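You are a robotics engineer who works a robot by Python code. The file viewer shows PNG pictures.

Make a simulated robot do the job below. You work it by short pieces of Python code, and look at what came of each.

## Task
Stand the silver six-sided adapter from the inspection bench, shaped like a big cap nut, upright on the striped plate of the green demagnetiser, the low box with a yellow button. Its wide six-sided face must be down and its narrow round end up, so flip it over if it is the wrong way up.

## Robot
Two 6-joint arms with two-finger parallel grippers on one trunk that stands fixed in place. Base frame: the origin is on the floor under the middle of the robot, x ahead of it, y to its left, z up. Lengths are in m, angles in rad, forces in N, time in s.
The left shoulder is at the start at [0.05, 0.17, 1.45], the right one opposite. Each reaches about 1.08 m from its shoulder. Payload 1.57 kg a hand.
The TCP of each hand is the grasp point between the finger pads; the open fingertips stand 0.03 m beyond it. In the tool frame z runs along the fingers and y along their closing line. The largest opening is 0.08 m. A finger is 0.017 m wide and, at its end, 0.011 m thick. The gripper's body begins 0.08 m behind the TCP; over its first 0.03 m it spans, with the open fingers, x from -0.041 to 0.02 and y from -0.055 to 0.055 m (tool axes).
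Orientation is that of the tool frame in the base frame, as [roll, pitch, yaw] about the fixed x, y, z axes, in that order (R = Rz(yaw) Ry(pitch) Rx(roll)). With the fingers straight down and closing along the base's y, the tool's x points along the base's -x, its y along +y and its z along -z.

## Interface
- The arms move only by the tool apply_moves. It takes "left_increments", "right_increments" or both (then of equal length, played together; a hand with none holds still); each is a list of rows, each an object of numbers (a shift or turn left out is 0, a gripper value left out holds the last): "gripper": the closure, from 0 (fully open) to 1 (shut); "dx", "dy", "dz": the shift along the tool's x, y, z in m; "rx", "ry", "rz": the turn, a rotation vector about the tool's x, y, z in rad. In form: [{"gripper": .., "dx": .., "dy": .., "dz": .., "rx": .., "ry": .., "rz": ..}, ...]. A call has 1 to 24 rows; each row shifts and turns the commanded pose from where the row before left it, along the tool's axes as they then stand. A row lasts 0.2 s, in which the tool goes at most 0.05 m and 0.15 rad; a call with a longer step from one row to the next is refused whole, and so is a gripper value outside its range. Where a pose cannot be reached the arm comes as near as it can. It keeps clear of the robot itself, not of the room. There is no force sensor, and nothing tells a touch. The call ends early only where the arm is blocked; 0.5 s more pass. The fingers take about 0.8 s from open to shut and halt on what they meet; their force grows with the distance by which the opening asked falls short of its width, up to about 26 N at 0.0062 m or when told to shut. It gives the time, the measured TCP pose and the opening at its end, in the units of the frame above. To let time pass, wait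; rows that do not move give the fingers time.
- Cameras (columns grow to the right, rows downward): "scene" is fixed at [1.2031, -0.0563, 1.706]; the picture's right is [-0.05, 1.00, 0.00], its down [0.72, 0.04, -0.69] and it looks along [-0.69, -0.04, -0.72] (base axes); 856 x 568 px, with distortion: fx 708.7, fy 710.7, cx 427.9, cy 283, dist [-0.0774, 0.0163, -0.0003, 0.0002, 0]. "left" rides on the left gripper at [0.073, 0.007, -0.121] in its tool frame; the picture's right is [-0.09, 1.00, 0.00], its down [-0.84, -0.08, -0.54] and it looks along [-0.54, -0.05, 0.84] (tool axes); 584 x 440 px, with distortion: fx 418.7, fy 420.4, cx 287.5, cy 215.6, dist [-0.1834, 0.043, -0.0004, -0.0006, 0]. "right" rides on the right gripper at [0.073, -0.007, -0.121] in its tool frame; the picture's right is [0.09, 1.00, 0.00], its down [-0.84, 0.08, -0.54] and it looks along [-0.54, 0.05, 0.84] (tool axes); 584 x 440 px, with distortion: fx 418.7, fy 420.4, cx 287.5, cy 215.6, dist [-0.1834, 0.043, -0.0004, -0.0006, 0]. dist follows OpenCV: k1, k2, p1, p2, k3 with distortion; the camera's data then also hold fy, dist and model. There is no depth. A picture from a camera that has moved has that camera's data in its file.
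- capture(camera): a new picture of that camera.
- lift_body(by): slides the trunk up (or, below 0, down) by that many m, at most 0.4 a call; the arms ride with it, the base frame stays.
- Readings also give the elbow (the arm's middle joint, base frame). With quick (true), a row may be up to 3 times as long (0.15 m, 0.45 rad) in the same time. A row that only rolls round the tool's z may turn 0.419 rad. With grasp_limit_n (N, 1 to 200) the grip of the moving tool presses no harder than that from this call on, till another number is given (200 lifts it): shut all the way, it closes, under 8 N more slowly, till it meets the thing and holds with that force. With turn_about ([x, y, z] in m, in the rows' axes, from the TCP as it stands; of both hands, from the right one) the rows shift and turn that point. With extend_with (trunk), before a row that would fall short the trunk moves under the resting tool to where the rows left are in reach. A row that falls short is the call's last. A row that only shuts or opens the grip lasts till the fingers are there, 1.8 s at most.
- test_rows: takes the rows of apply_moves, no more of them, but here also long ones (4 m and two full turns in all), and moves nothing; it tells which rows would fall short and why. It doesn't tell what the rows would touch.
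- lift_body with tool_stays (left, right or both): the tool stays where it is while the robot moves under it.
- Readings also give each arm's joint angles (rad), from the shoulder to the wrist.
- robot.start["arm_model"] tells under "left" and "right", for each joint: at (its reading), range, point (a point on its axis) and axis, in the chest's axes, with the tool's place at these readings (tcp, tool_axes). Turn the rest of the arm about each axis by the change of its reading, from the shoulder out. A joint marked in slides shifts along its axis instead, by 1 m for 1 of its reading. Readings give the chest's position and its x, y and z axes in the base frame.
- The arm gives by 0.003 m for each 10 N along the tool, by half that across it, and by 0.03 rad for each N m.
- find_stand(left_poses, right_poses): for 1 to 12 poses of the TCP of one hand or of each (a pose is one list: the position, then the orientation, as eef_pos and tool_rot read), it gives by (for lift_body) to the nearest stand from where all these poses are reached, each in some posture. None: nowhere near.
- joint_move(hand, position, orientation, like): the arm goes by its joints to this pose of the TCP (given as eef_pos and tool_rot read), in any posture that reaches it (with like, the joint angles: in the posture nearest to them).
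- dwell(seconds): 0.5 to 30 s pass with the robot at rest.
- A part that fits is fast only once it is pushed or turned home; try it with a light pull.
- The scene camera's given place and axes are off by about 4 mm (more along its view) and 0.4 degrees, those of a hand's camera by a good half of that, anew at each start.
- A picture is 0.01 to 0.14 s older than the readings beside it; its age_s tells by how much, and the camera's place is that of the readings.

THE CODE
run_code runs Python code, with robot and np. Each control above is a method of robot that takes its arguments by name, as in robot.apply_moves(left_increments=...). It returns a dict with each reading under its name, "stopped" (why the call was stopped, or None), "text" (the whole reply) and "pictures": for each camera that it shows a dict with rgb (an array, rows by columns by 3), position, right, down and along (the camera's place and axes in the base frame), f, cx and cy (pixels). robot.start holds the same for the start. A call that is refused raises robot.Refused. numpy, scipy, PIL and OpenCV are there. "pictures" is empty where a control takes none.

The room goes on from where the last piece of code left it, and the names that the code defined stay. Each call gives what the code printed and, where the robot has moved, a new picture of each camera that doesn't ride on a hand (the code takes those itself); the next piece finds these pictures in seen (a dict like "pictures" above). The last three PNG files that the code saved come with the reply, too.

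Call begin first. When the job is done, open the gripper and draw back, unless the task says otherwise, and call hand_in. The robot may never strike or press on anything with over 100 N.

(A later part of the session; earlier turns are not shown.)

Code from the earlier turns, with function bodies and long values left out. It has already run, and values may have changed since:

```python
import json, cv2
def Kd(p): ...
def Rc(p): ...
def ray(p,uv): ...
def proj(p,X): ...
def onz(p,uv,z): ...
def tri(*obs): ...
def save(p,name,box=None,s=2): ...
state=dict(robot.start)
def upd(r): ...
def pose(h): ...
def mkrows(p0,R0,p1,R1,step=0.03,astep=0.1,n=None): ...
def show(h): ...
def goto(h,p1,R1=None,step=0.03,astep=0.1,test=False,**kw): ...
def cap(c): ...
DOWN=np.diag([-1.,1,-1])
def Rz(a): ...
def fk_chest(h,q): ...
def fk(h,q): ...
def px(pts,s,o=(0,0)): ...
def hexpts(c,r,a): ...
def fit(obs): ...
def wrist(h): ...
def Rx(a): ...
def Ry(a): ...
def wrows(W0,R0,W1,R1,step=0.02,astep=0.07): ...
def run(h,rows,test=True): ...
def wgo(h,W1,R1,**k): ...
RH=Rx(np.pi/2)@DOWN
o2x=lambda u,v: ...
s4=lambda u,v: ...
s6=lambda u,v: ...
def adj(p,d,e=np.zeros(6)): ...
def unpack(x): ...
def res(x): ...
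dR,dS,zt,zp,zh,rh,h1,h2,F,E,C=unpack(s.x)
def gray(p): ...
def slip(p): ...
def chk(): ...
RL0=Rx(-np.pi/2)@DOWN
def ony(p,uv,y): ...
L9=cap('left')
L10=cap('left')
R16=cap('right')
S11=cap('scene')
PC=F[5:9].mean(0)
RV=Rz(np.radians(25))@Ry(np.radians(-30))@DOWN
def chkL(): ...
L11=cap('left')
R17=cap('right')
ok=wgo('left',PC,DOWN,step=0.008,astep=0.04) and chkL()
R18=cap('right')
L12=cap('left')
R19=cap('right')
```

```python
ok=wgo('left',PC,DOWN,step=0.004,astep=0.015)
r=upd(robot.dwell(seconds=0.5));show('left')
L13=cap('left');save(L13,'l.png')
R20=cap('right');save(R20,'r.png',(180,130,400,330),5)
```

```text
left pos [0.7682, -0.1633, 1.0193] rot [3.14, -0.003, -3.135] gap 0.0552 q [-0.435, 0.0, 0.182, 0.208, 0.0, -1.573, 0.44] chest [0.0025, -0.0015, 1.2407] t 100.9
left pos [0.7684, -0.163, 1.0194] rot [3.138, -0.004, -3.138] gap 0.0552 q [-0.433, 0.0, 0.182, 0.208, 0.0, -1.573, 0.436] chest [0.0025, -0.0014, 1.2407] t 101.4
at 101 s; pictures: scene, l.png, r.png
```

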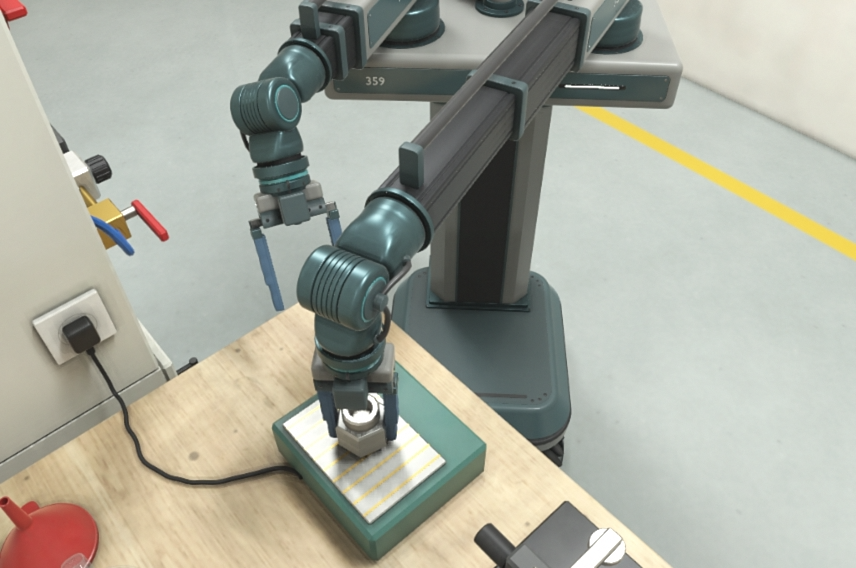

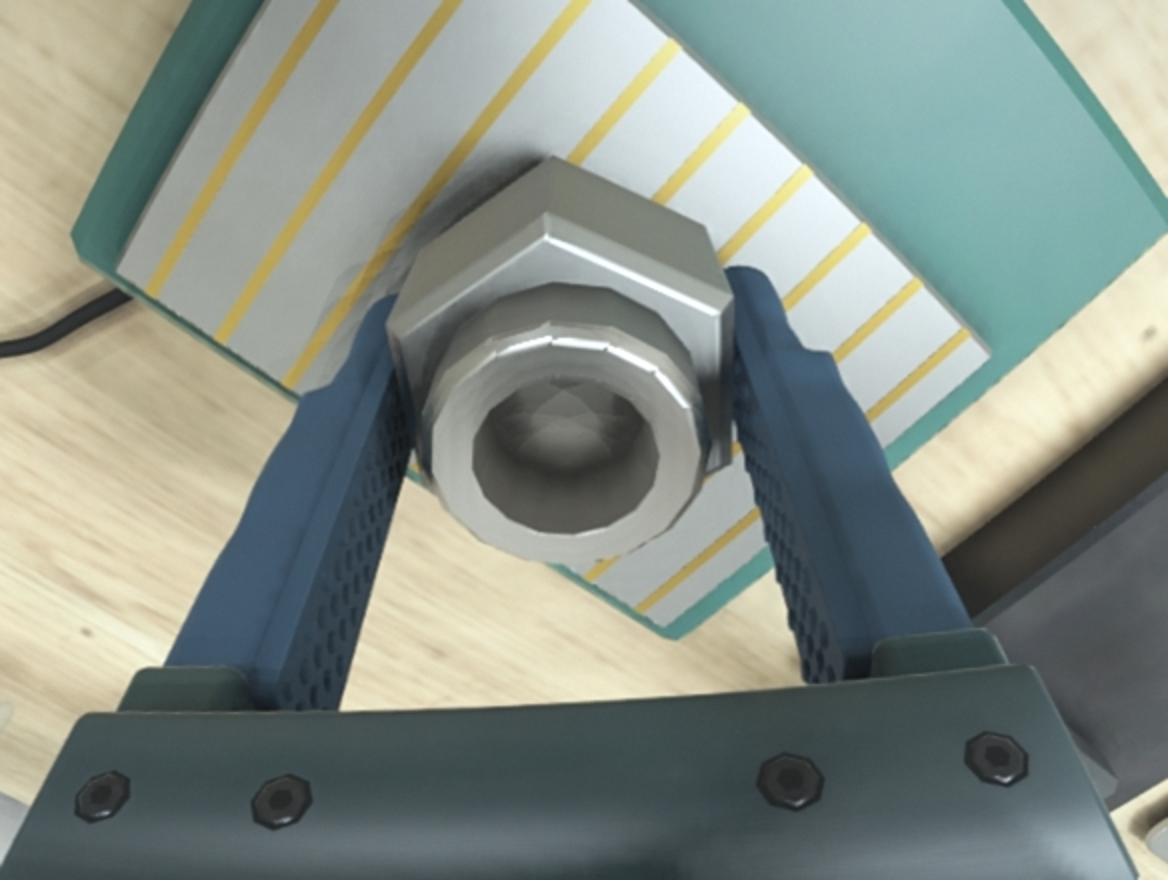

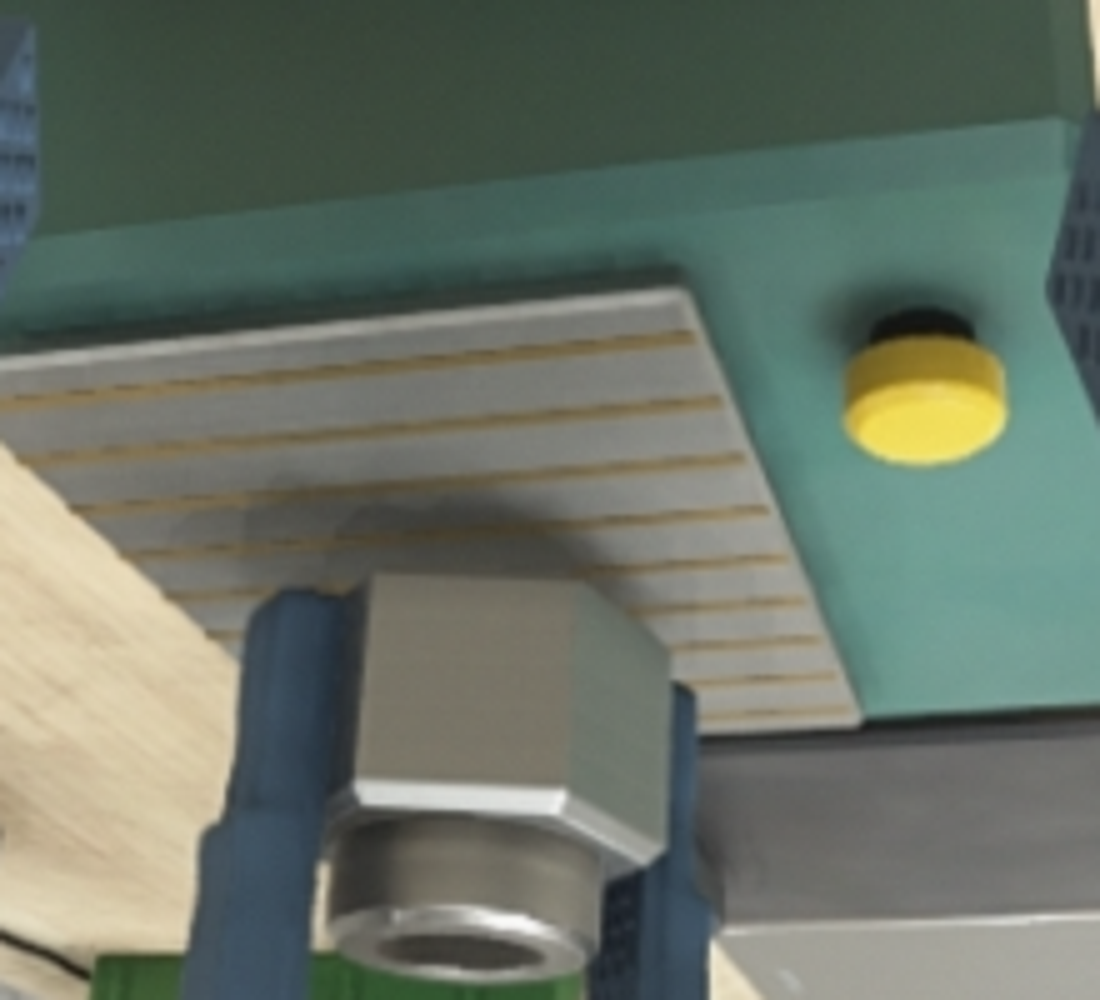

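```python
r5=lambda u,v:px([(u,v)],5,(180,130))[0]
R20a=adj(R20,dR)
for n,a,b in [('v0 low',(553,156),(580,583)),('v0 up',(547,213),(566,790)),('v1 low',(421,250),(372,575)),('v1 up',(388,325),(356,780)),('v5 low',(704,226),(670,652)),
  ('P4',(990,354),(864,724)),('s4',(676,43),(767,510)),('s5',(744,106),(787,558)),('s6',(808,168),(805,600)),('s9',(966,332),(848,712))]:
    print(n,tri((L13,o2x(*a)),(R20a,r5(*b))))
```

```text
v0 low (array([ 0.7347, -0.1624,  0.9855]), [0.002, 0.002])
v0 up (array([ 0.7348, -0.1627,  1.0196]), [0.0018, 0.0018])
v1 low (array([ 0.7507, -0.1904,  0.9859]), [0.0013, 0.0013])
v1 up (array([ 0.7505, -0.19  ,  1.02  ]), [0.0015, 0.0015])
v5 low (array([ 0.7508, -0.135 ,  0.9853]), [0.0017, 0.0017])
P4 (array([ 0.7913, -0.0637,  0.9707]), [0.0025, 0.0025])
s4 (array([ 0.7183, -0.1378,  0.9719]), [0.0017, 0.0017])
s5 (array([ 0.7311, -0.1248,  0.9721]), [0.0018, 0.0018])
s6 (array([ 0.7446, -0.1115,  0.9717]), [0.0018, 0.0018])
s9 (array([ 0.7847, -0.0719,  0.9719]), [0.0018, 0.0018])
at 101 s; pictures: none, as the robot has not moved
```

```python
r=upd(robot.lift_body(by=-0.008));show('left')
L14=cap('left');save(L14,'l.png')
R21=cap('right');save(R21,'r.png',(180,130,400,330),5)
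```

```text
left pos [0.7686, -0.1628, 1.0109] rot [3.138, -0.003, -3.138] gap 0.0552 q [-0.435, 0.0, 0.182, 0.208, 0.0, -1.573, 0.438] chest [0.0029, -0.0, 1.2333] t 102.2
at 102 s; pictures: scene, l.png, r.png
```

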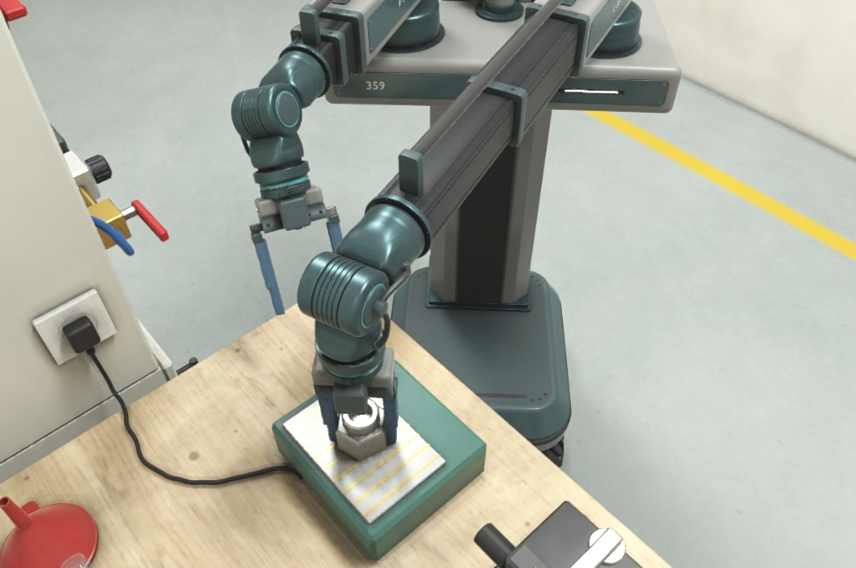

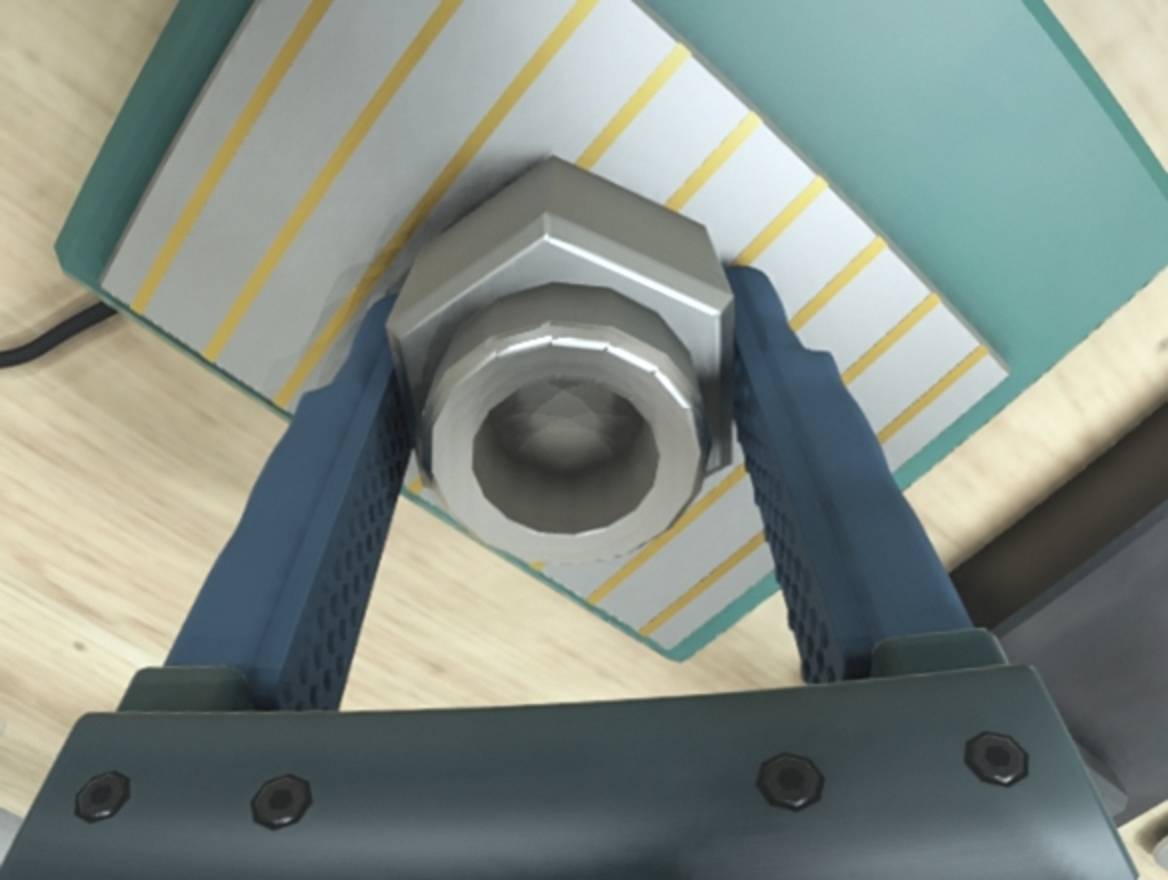

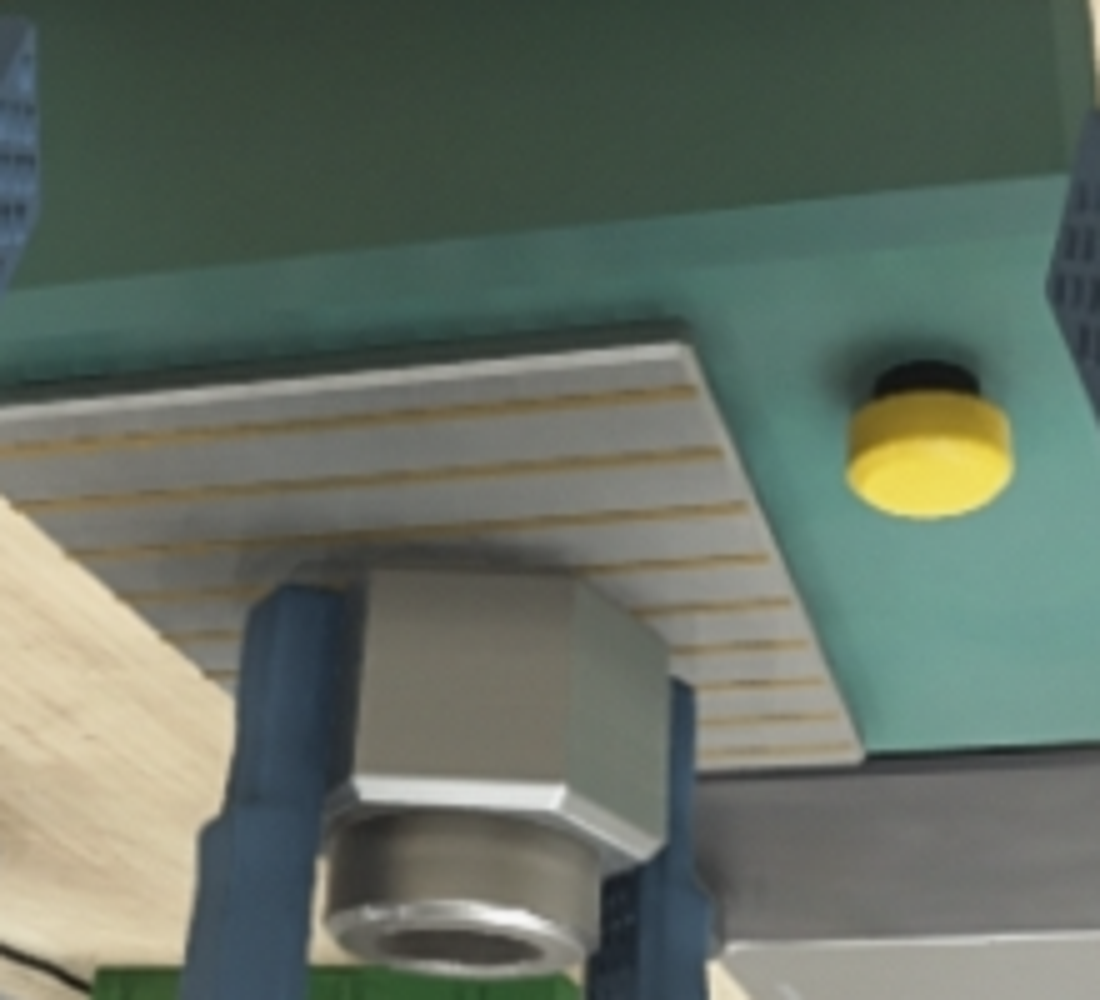

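```python
r=upd(robot.dwell(seconds=0.7));R21=cap('right');L14=cap('left')
r=upd(robot.lift_body(by=-0.003));r=upd(robot.dwell(seconds=0.7));show('left')
L15=cap('left');save(L15,'l.png')
R22=cap('right');save(R22,'r.png',(180,130,400,330),5)
def shift(a,b,box):
    x0,y0,x1,y1=box;A=gray(a)[y0:y1,x0:x1];B=gray(b)[y0-8:y1+8,x0-8:x1+8]
    A=cv2.resize(A,None,fx=5,fy=5,interpolation=cv2.INTER_CUBIC);B=cv2.resize(B,None,fx=5,fy=5,interpolation=cv2.INTER_CUBIC)
    _,v,_,l=cv2.minMaxLoc(cv2.matchTemplate(B,A,cv2.TM_CCOEFF_NORMED));return l[0]/5-8,l[1]/5-8,round(v,2)
print('adapter in right cam',shift(R21,R22,(250,275,305,322)),'plate',shift(R21,R22,(318,240,335,270)))
print('adapter in left cam',shift(L14,L15,(240,100,320,190)),'plate',shift(L14,L15,(440,130,505,200)))
R21a=adj(R21,dR)
```

```text
left pos [0.7693, -0.1619, 1.0098] rot [-3.14, -0.004, -3.138] gap 0.0552 q [-0.433, 0.0, 0.183, 0.209, 0.003, -1.574, 0.436] chest [0.0015, 0.0002, 1.2305] t 104.2
adapter in right cam (-0.40000000000000036, 1.1999999999999993, 0.99) plate (0.0, 2.1999999999999993, 0.91)
adapter in left cam (0.1999999999999993, 0.1999999999999993, 1.0) plate (1.0, 1.1999999999999993, 1.0)
at 104 s; pictures: scene, l.png, r.png
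```

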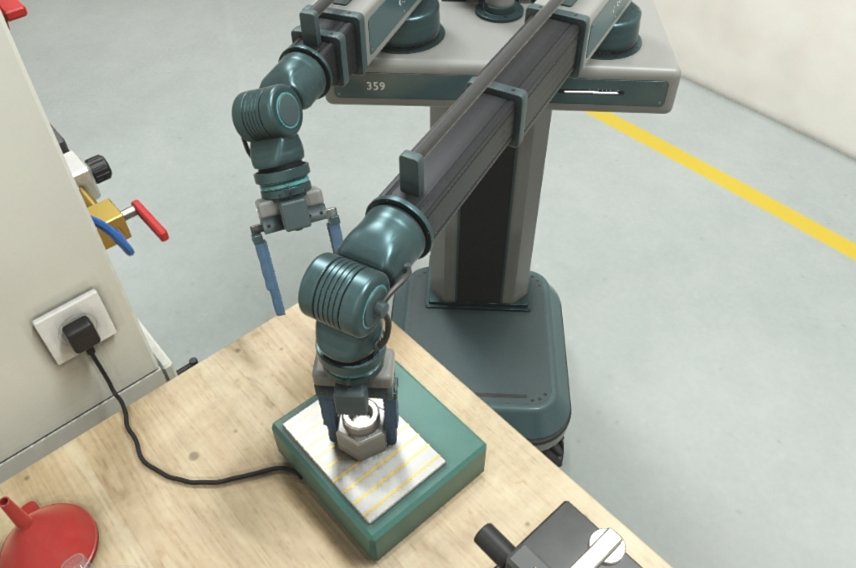

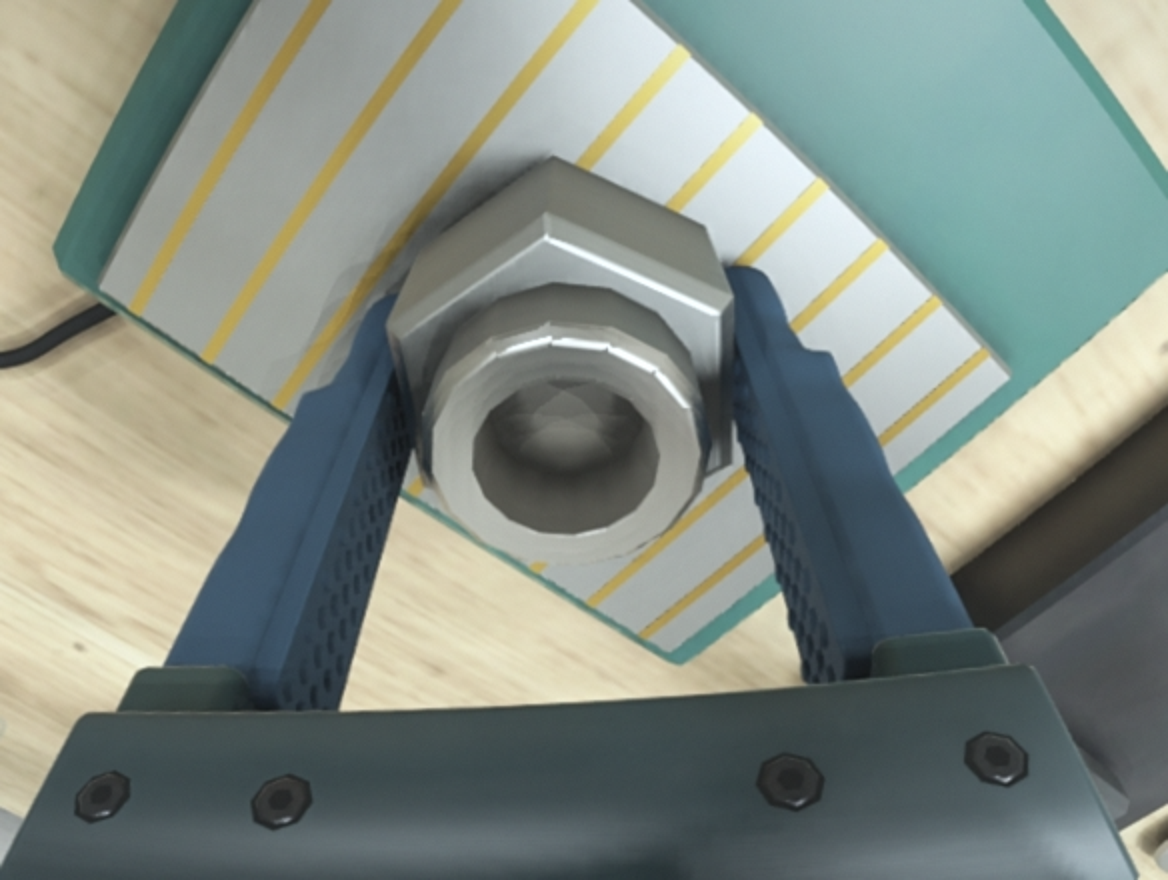

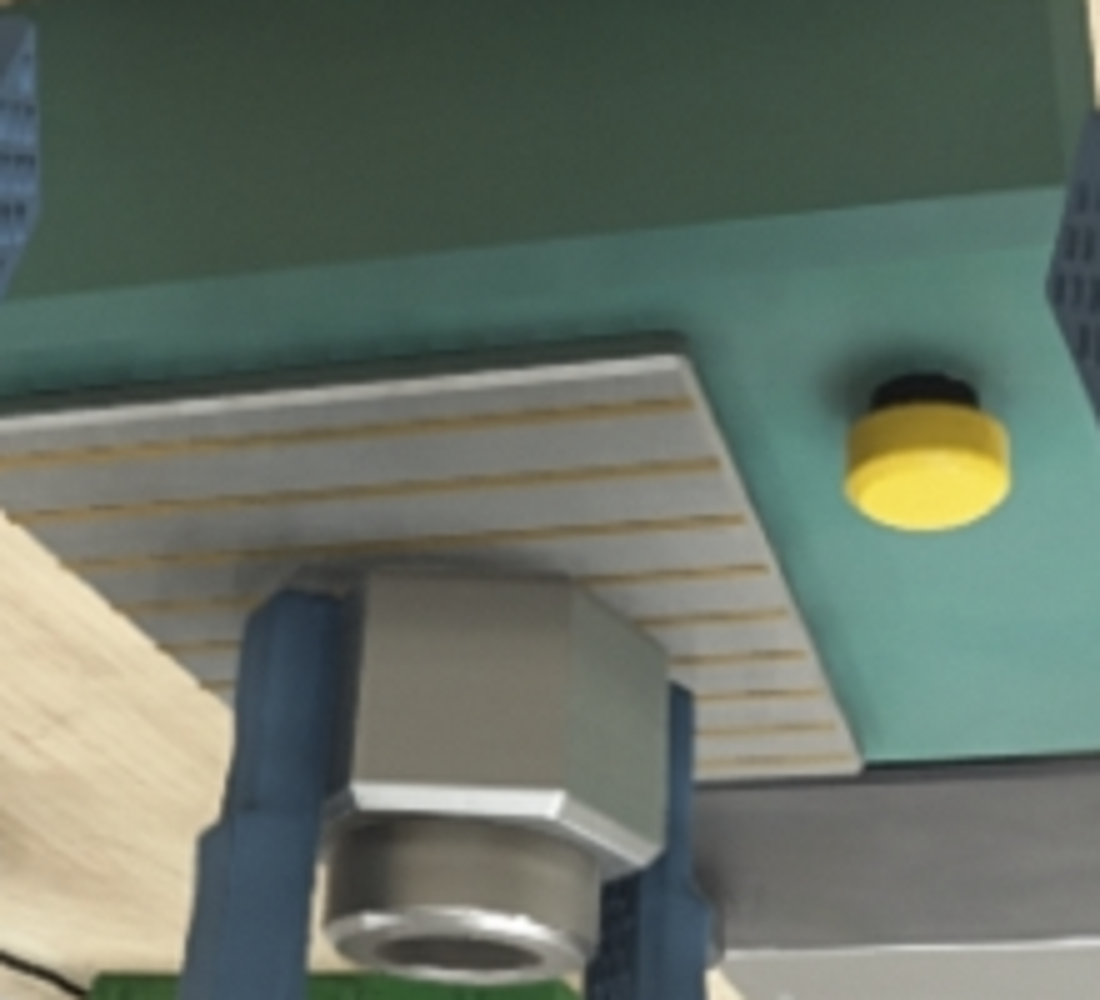

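```python
r=upd(robot.apply_moves(left_increments=[{'gripper':0.2},{}]));show('left')
r=upd(robot.apply_moves(left_increments=[{'gripper':0.0},{}]));show('left')
L16=cap('left');save(L16,'l.png')
R23=cap('right');save(R23,'r.png',(180,130,400,330),5)
print('adapter in right cam',shift(R22,R23,(250,275,305,322)),'plate',shift(R22,R23,(318,200,335,230)))
```

```text
left pos [0.7685, -0.1625, 1.0088] rot [3.141, -0.004, -3.138] gap 0.0643 q [-0.433, 0.0, 0.182, 0.208, 0.003, -1.574, 0.436] chest [0.0019, -0.0007, 1.2295] t 105.0
left pos [0.7685, -0.1622, 1.0088] rot [-3.142, -0.007, -3.139] gap 0.08 q [-0.433, 0.0, 0.182, 0.208, 0.003, -1.576, 0.436] chest [0.0019, -0.0007, 1.2297] t 106.2
adapter in right cam (0.0, 0.40000000000000036, 0.96) plate (0.40000000000000036, 0.5999999999999996, 0.98)
at 106 s; pictures: scene, l.png, r.png
```

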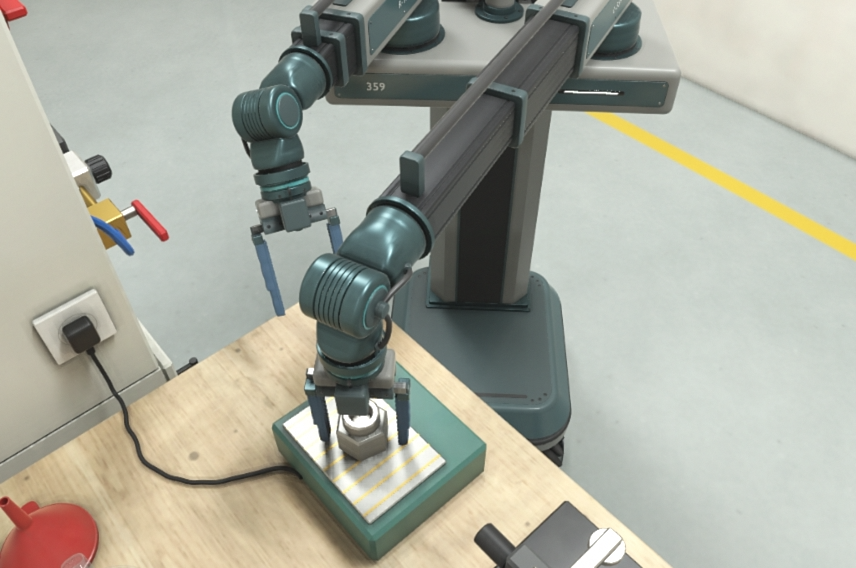

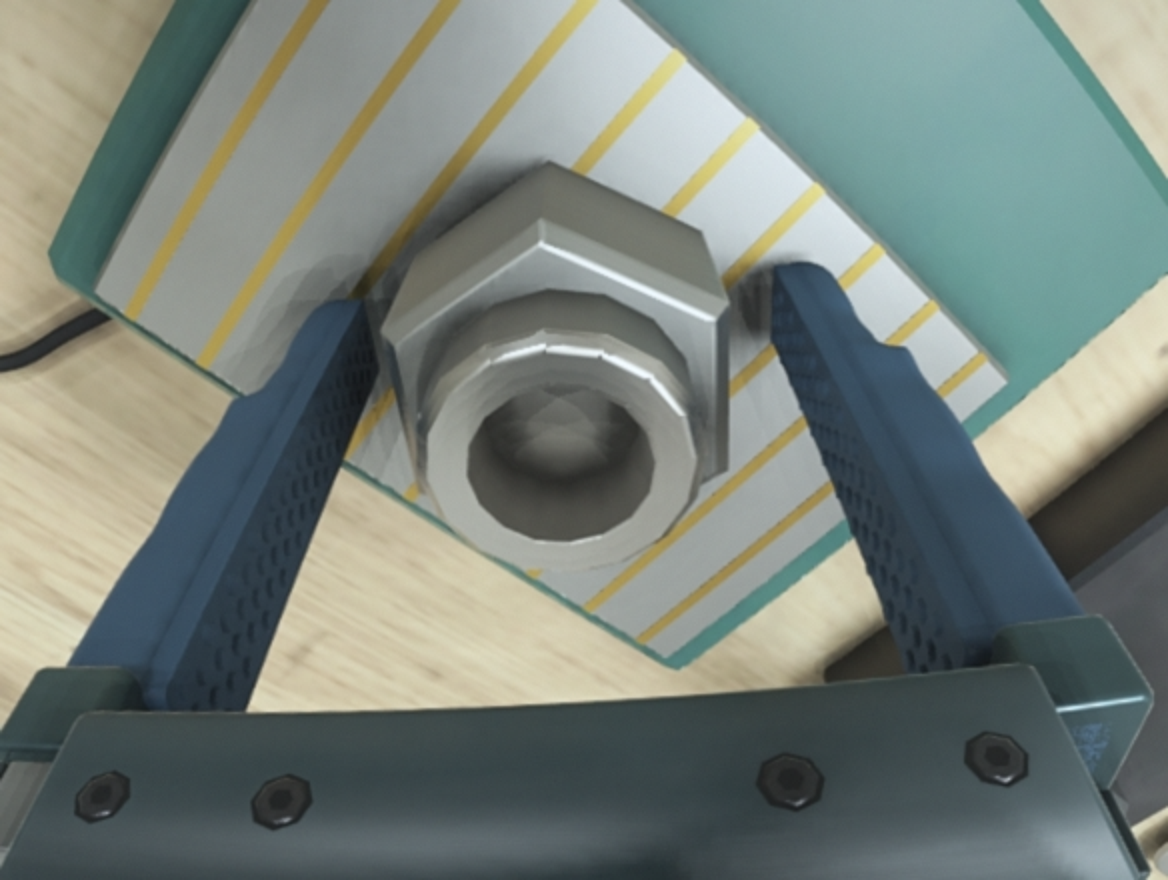

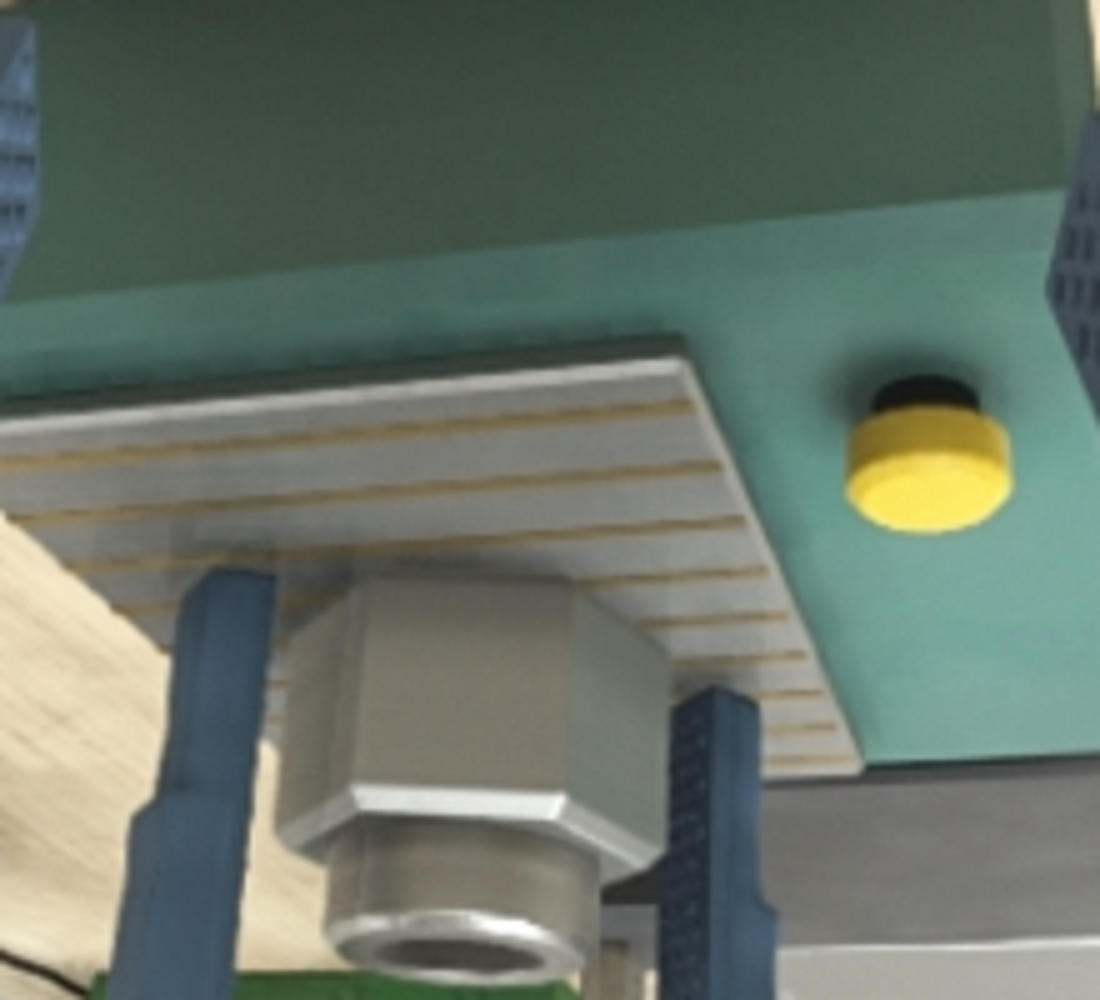

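```python
r=upd(robot.lift_body(by=0.19));show('left');show('right')
ok=wgo('left',[0.56,0.15],DOWN,step=0.03)
r=upd(robot.dwell(seconds=2))
Sf=cap('scene');save(Sf,'s.png',(250,330,500,568),4)
Lf=cap('left');save(Lf,'l.png')
Rf=cap('right');save(Rf,'r.png')
```

```text
left pos [0.7681, -0.1622, 1.1999] rot [-3.142, -0.007, -3.139] gap 0.08 q [-0.433, 0.0, 0.182, 0.209, 0.003, -1.576, 0.436] chest [0.0019, -0.0018, 1.4217] t 108.7
right pos [0.579, -0.2525, 1.2305] rot [-3.138, 0.529, -2.704] gap 0.0799 q [0.29, 0.0, 0.026, 0.017, 0.363, -1.18, -0.798] chest [0.0019, -0.0018, 1.4217] t 108.7
left pos [0.56, 0.1501, 1.1997] rot [3.137, 0.002, -3.139] gap 0.08 q [-0.04, 0.0, 0.042, 0.066, -0.003, -1.567, 0.044] chest [0.0029, -0.0019, 1.4197] t 111.8
at 114 s; pictures: scene, s.png, l.png, r.png
```

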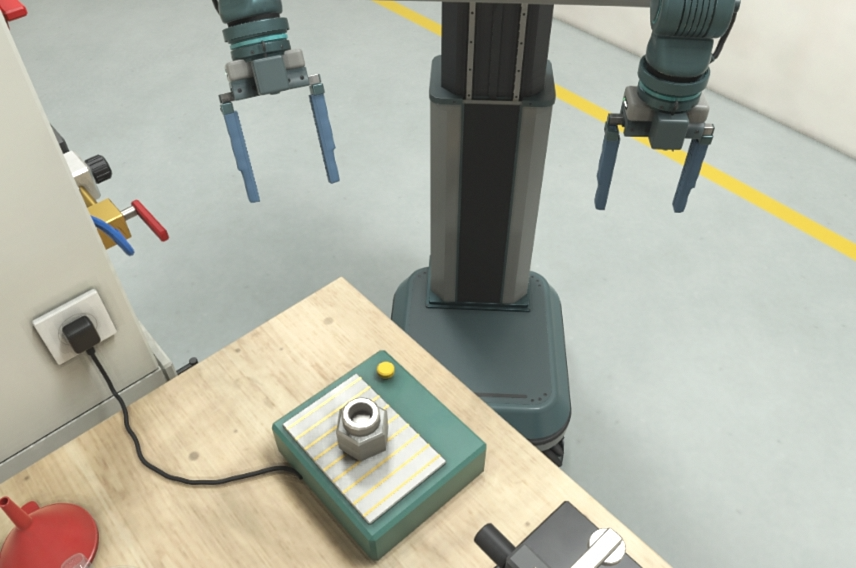

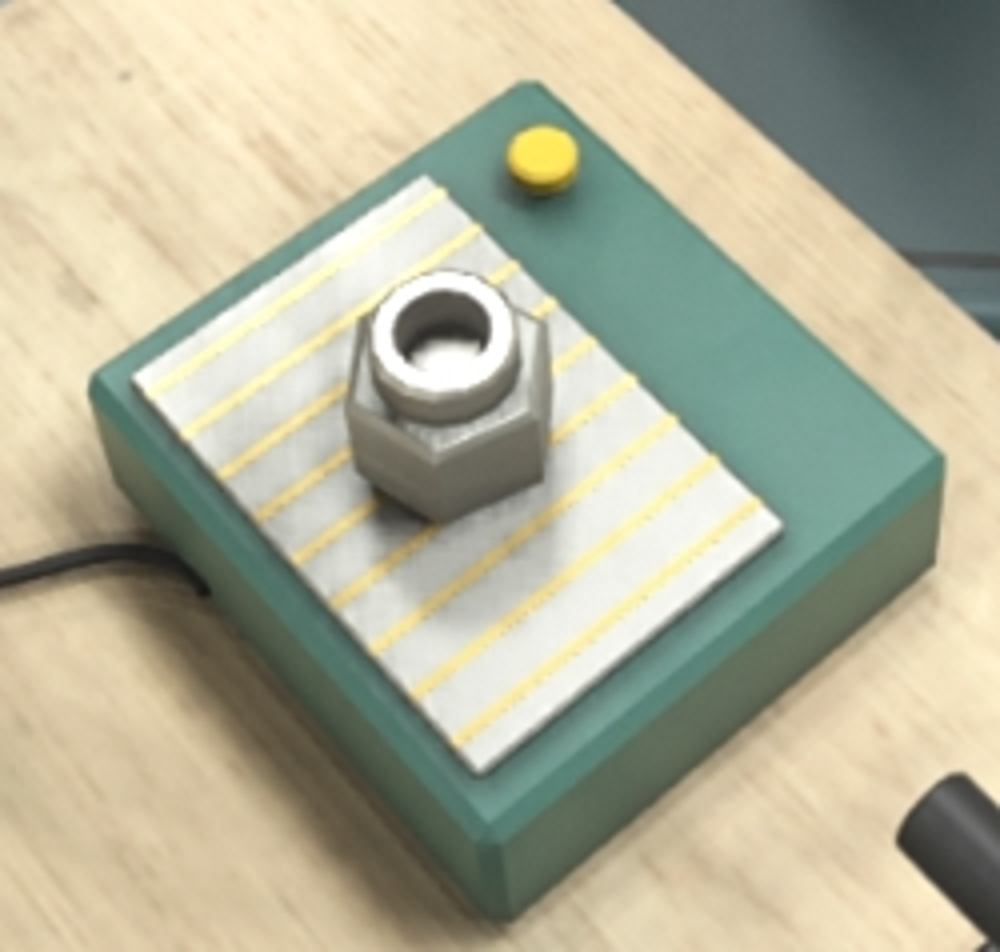

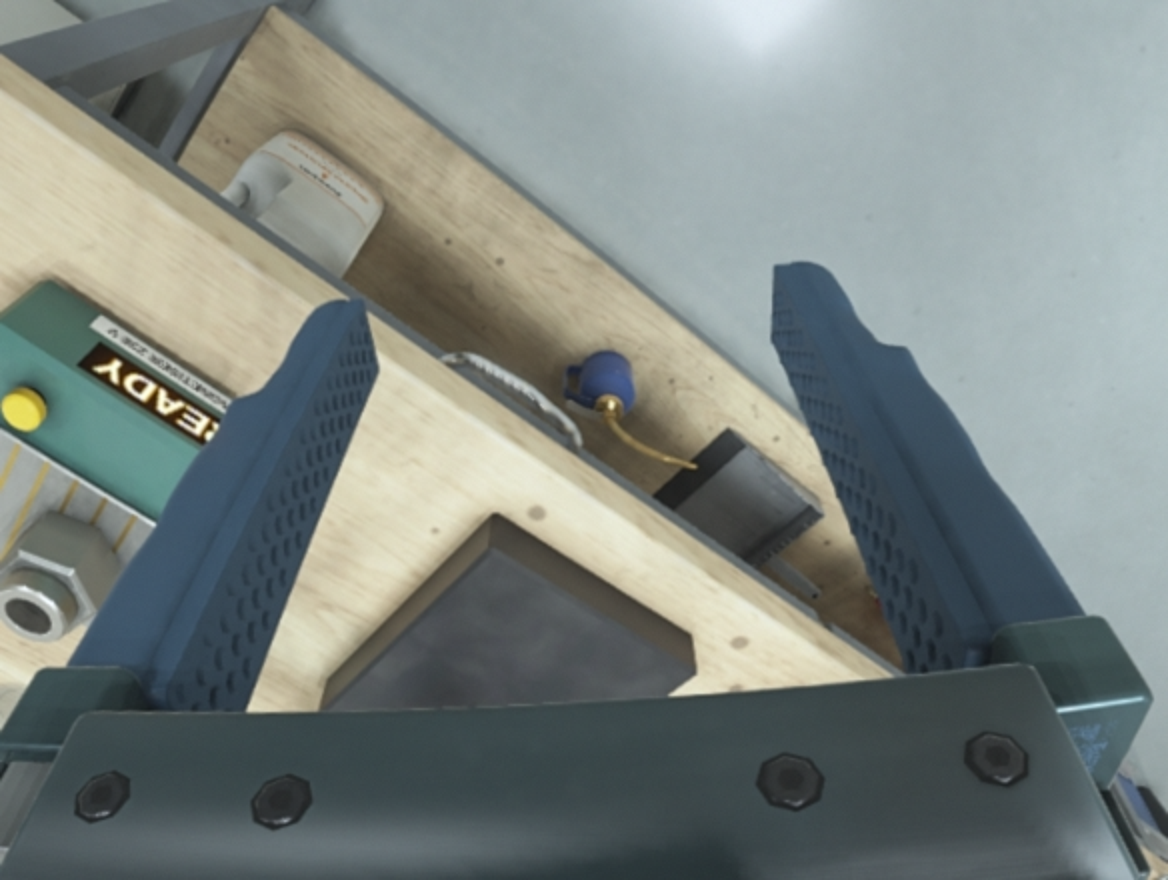

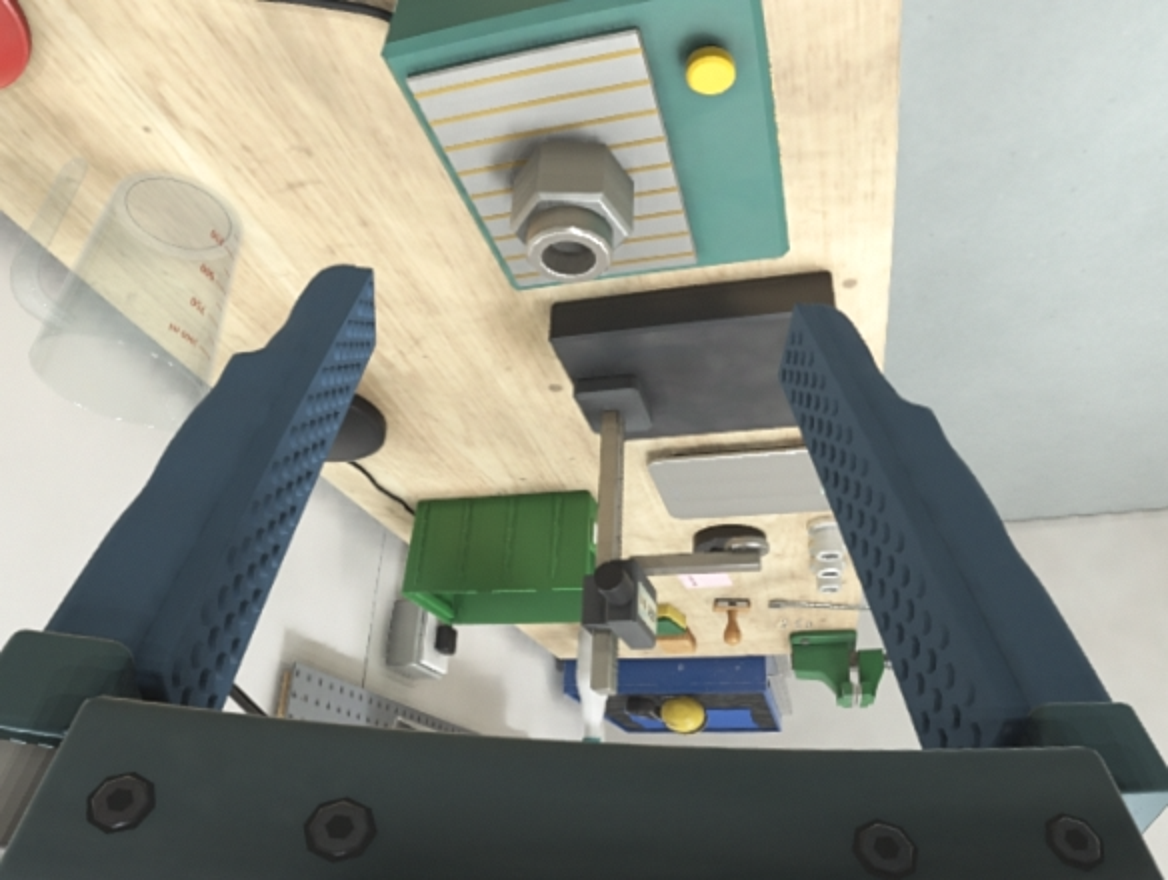

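Request:
hand_in()

```text
Handed in.
```

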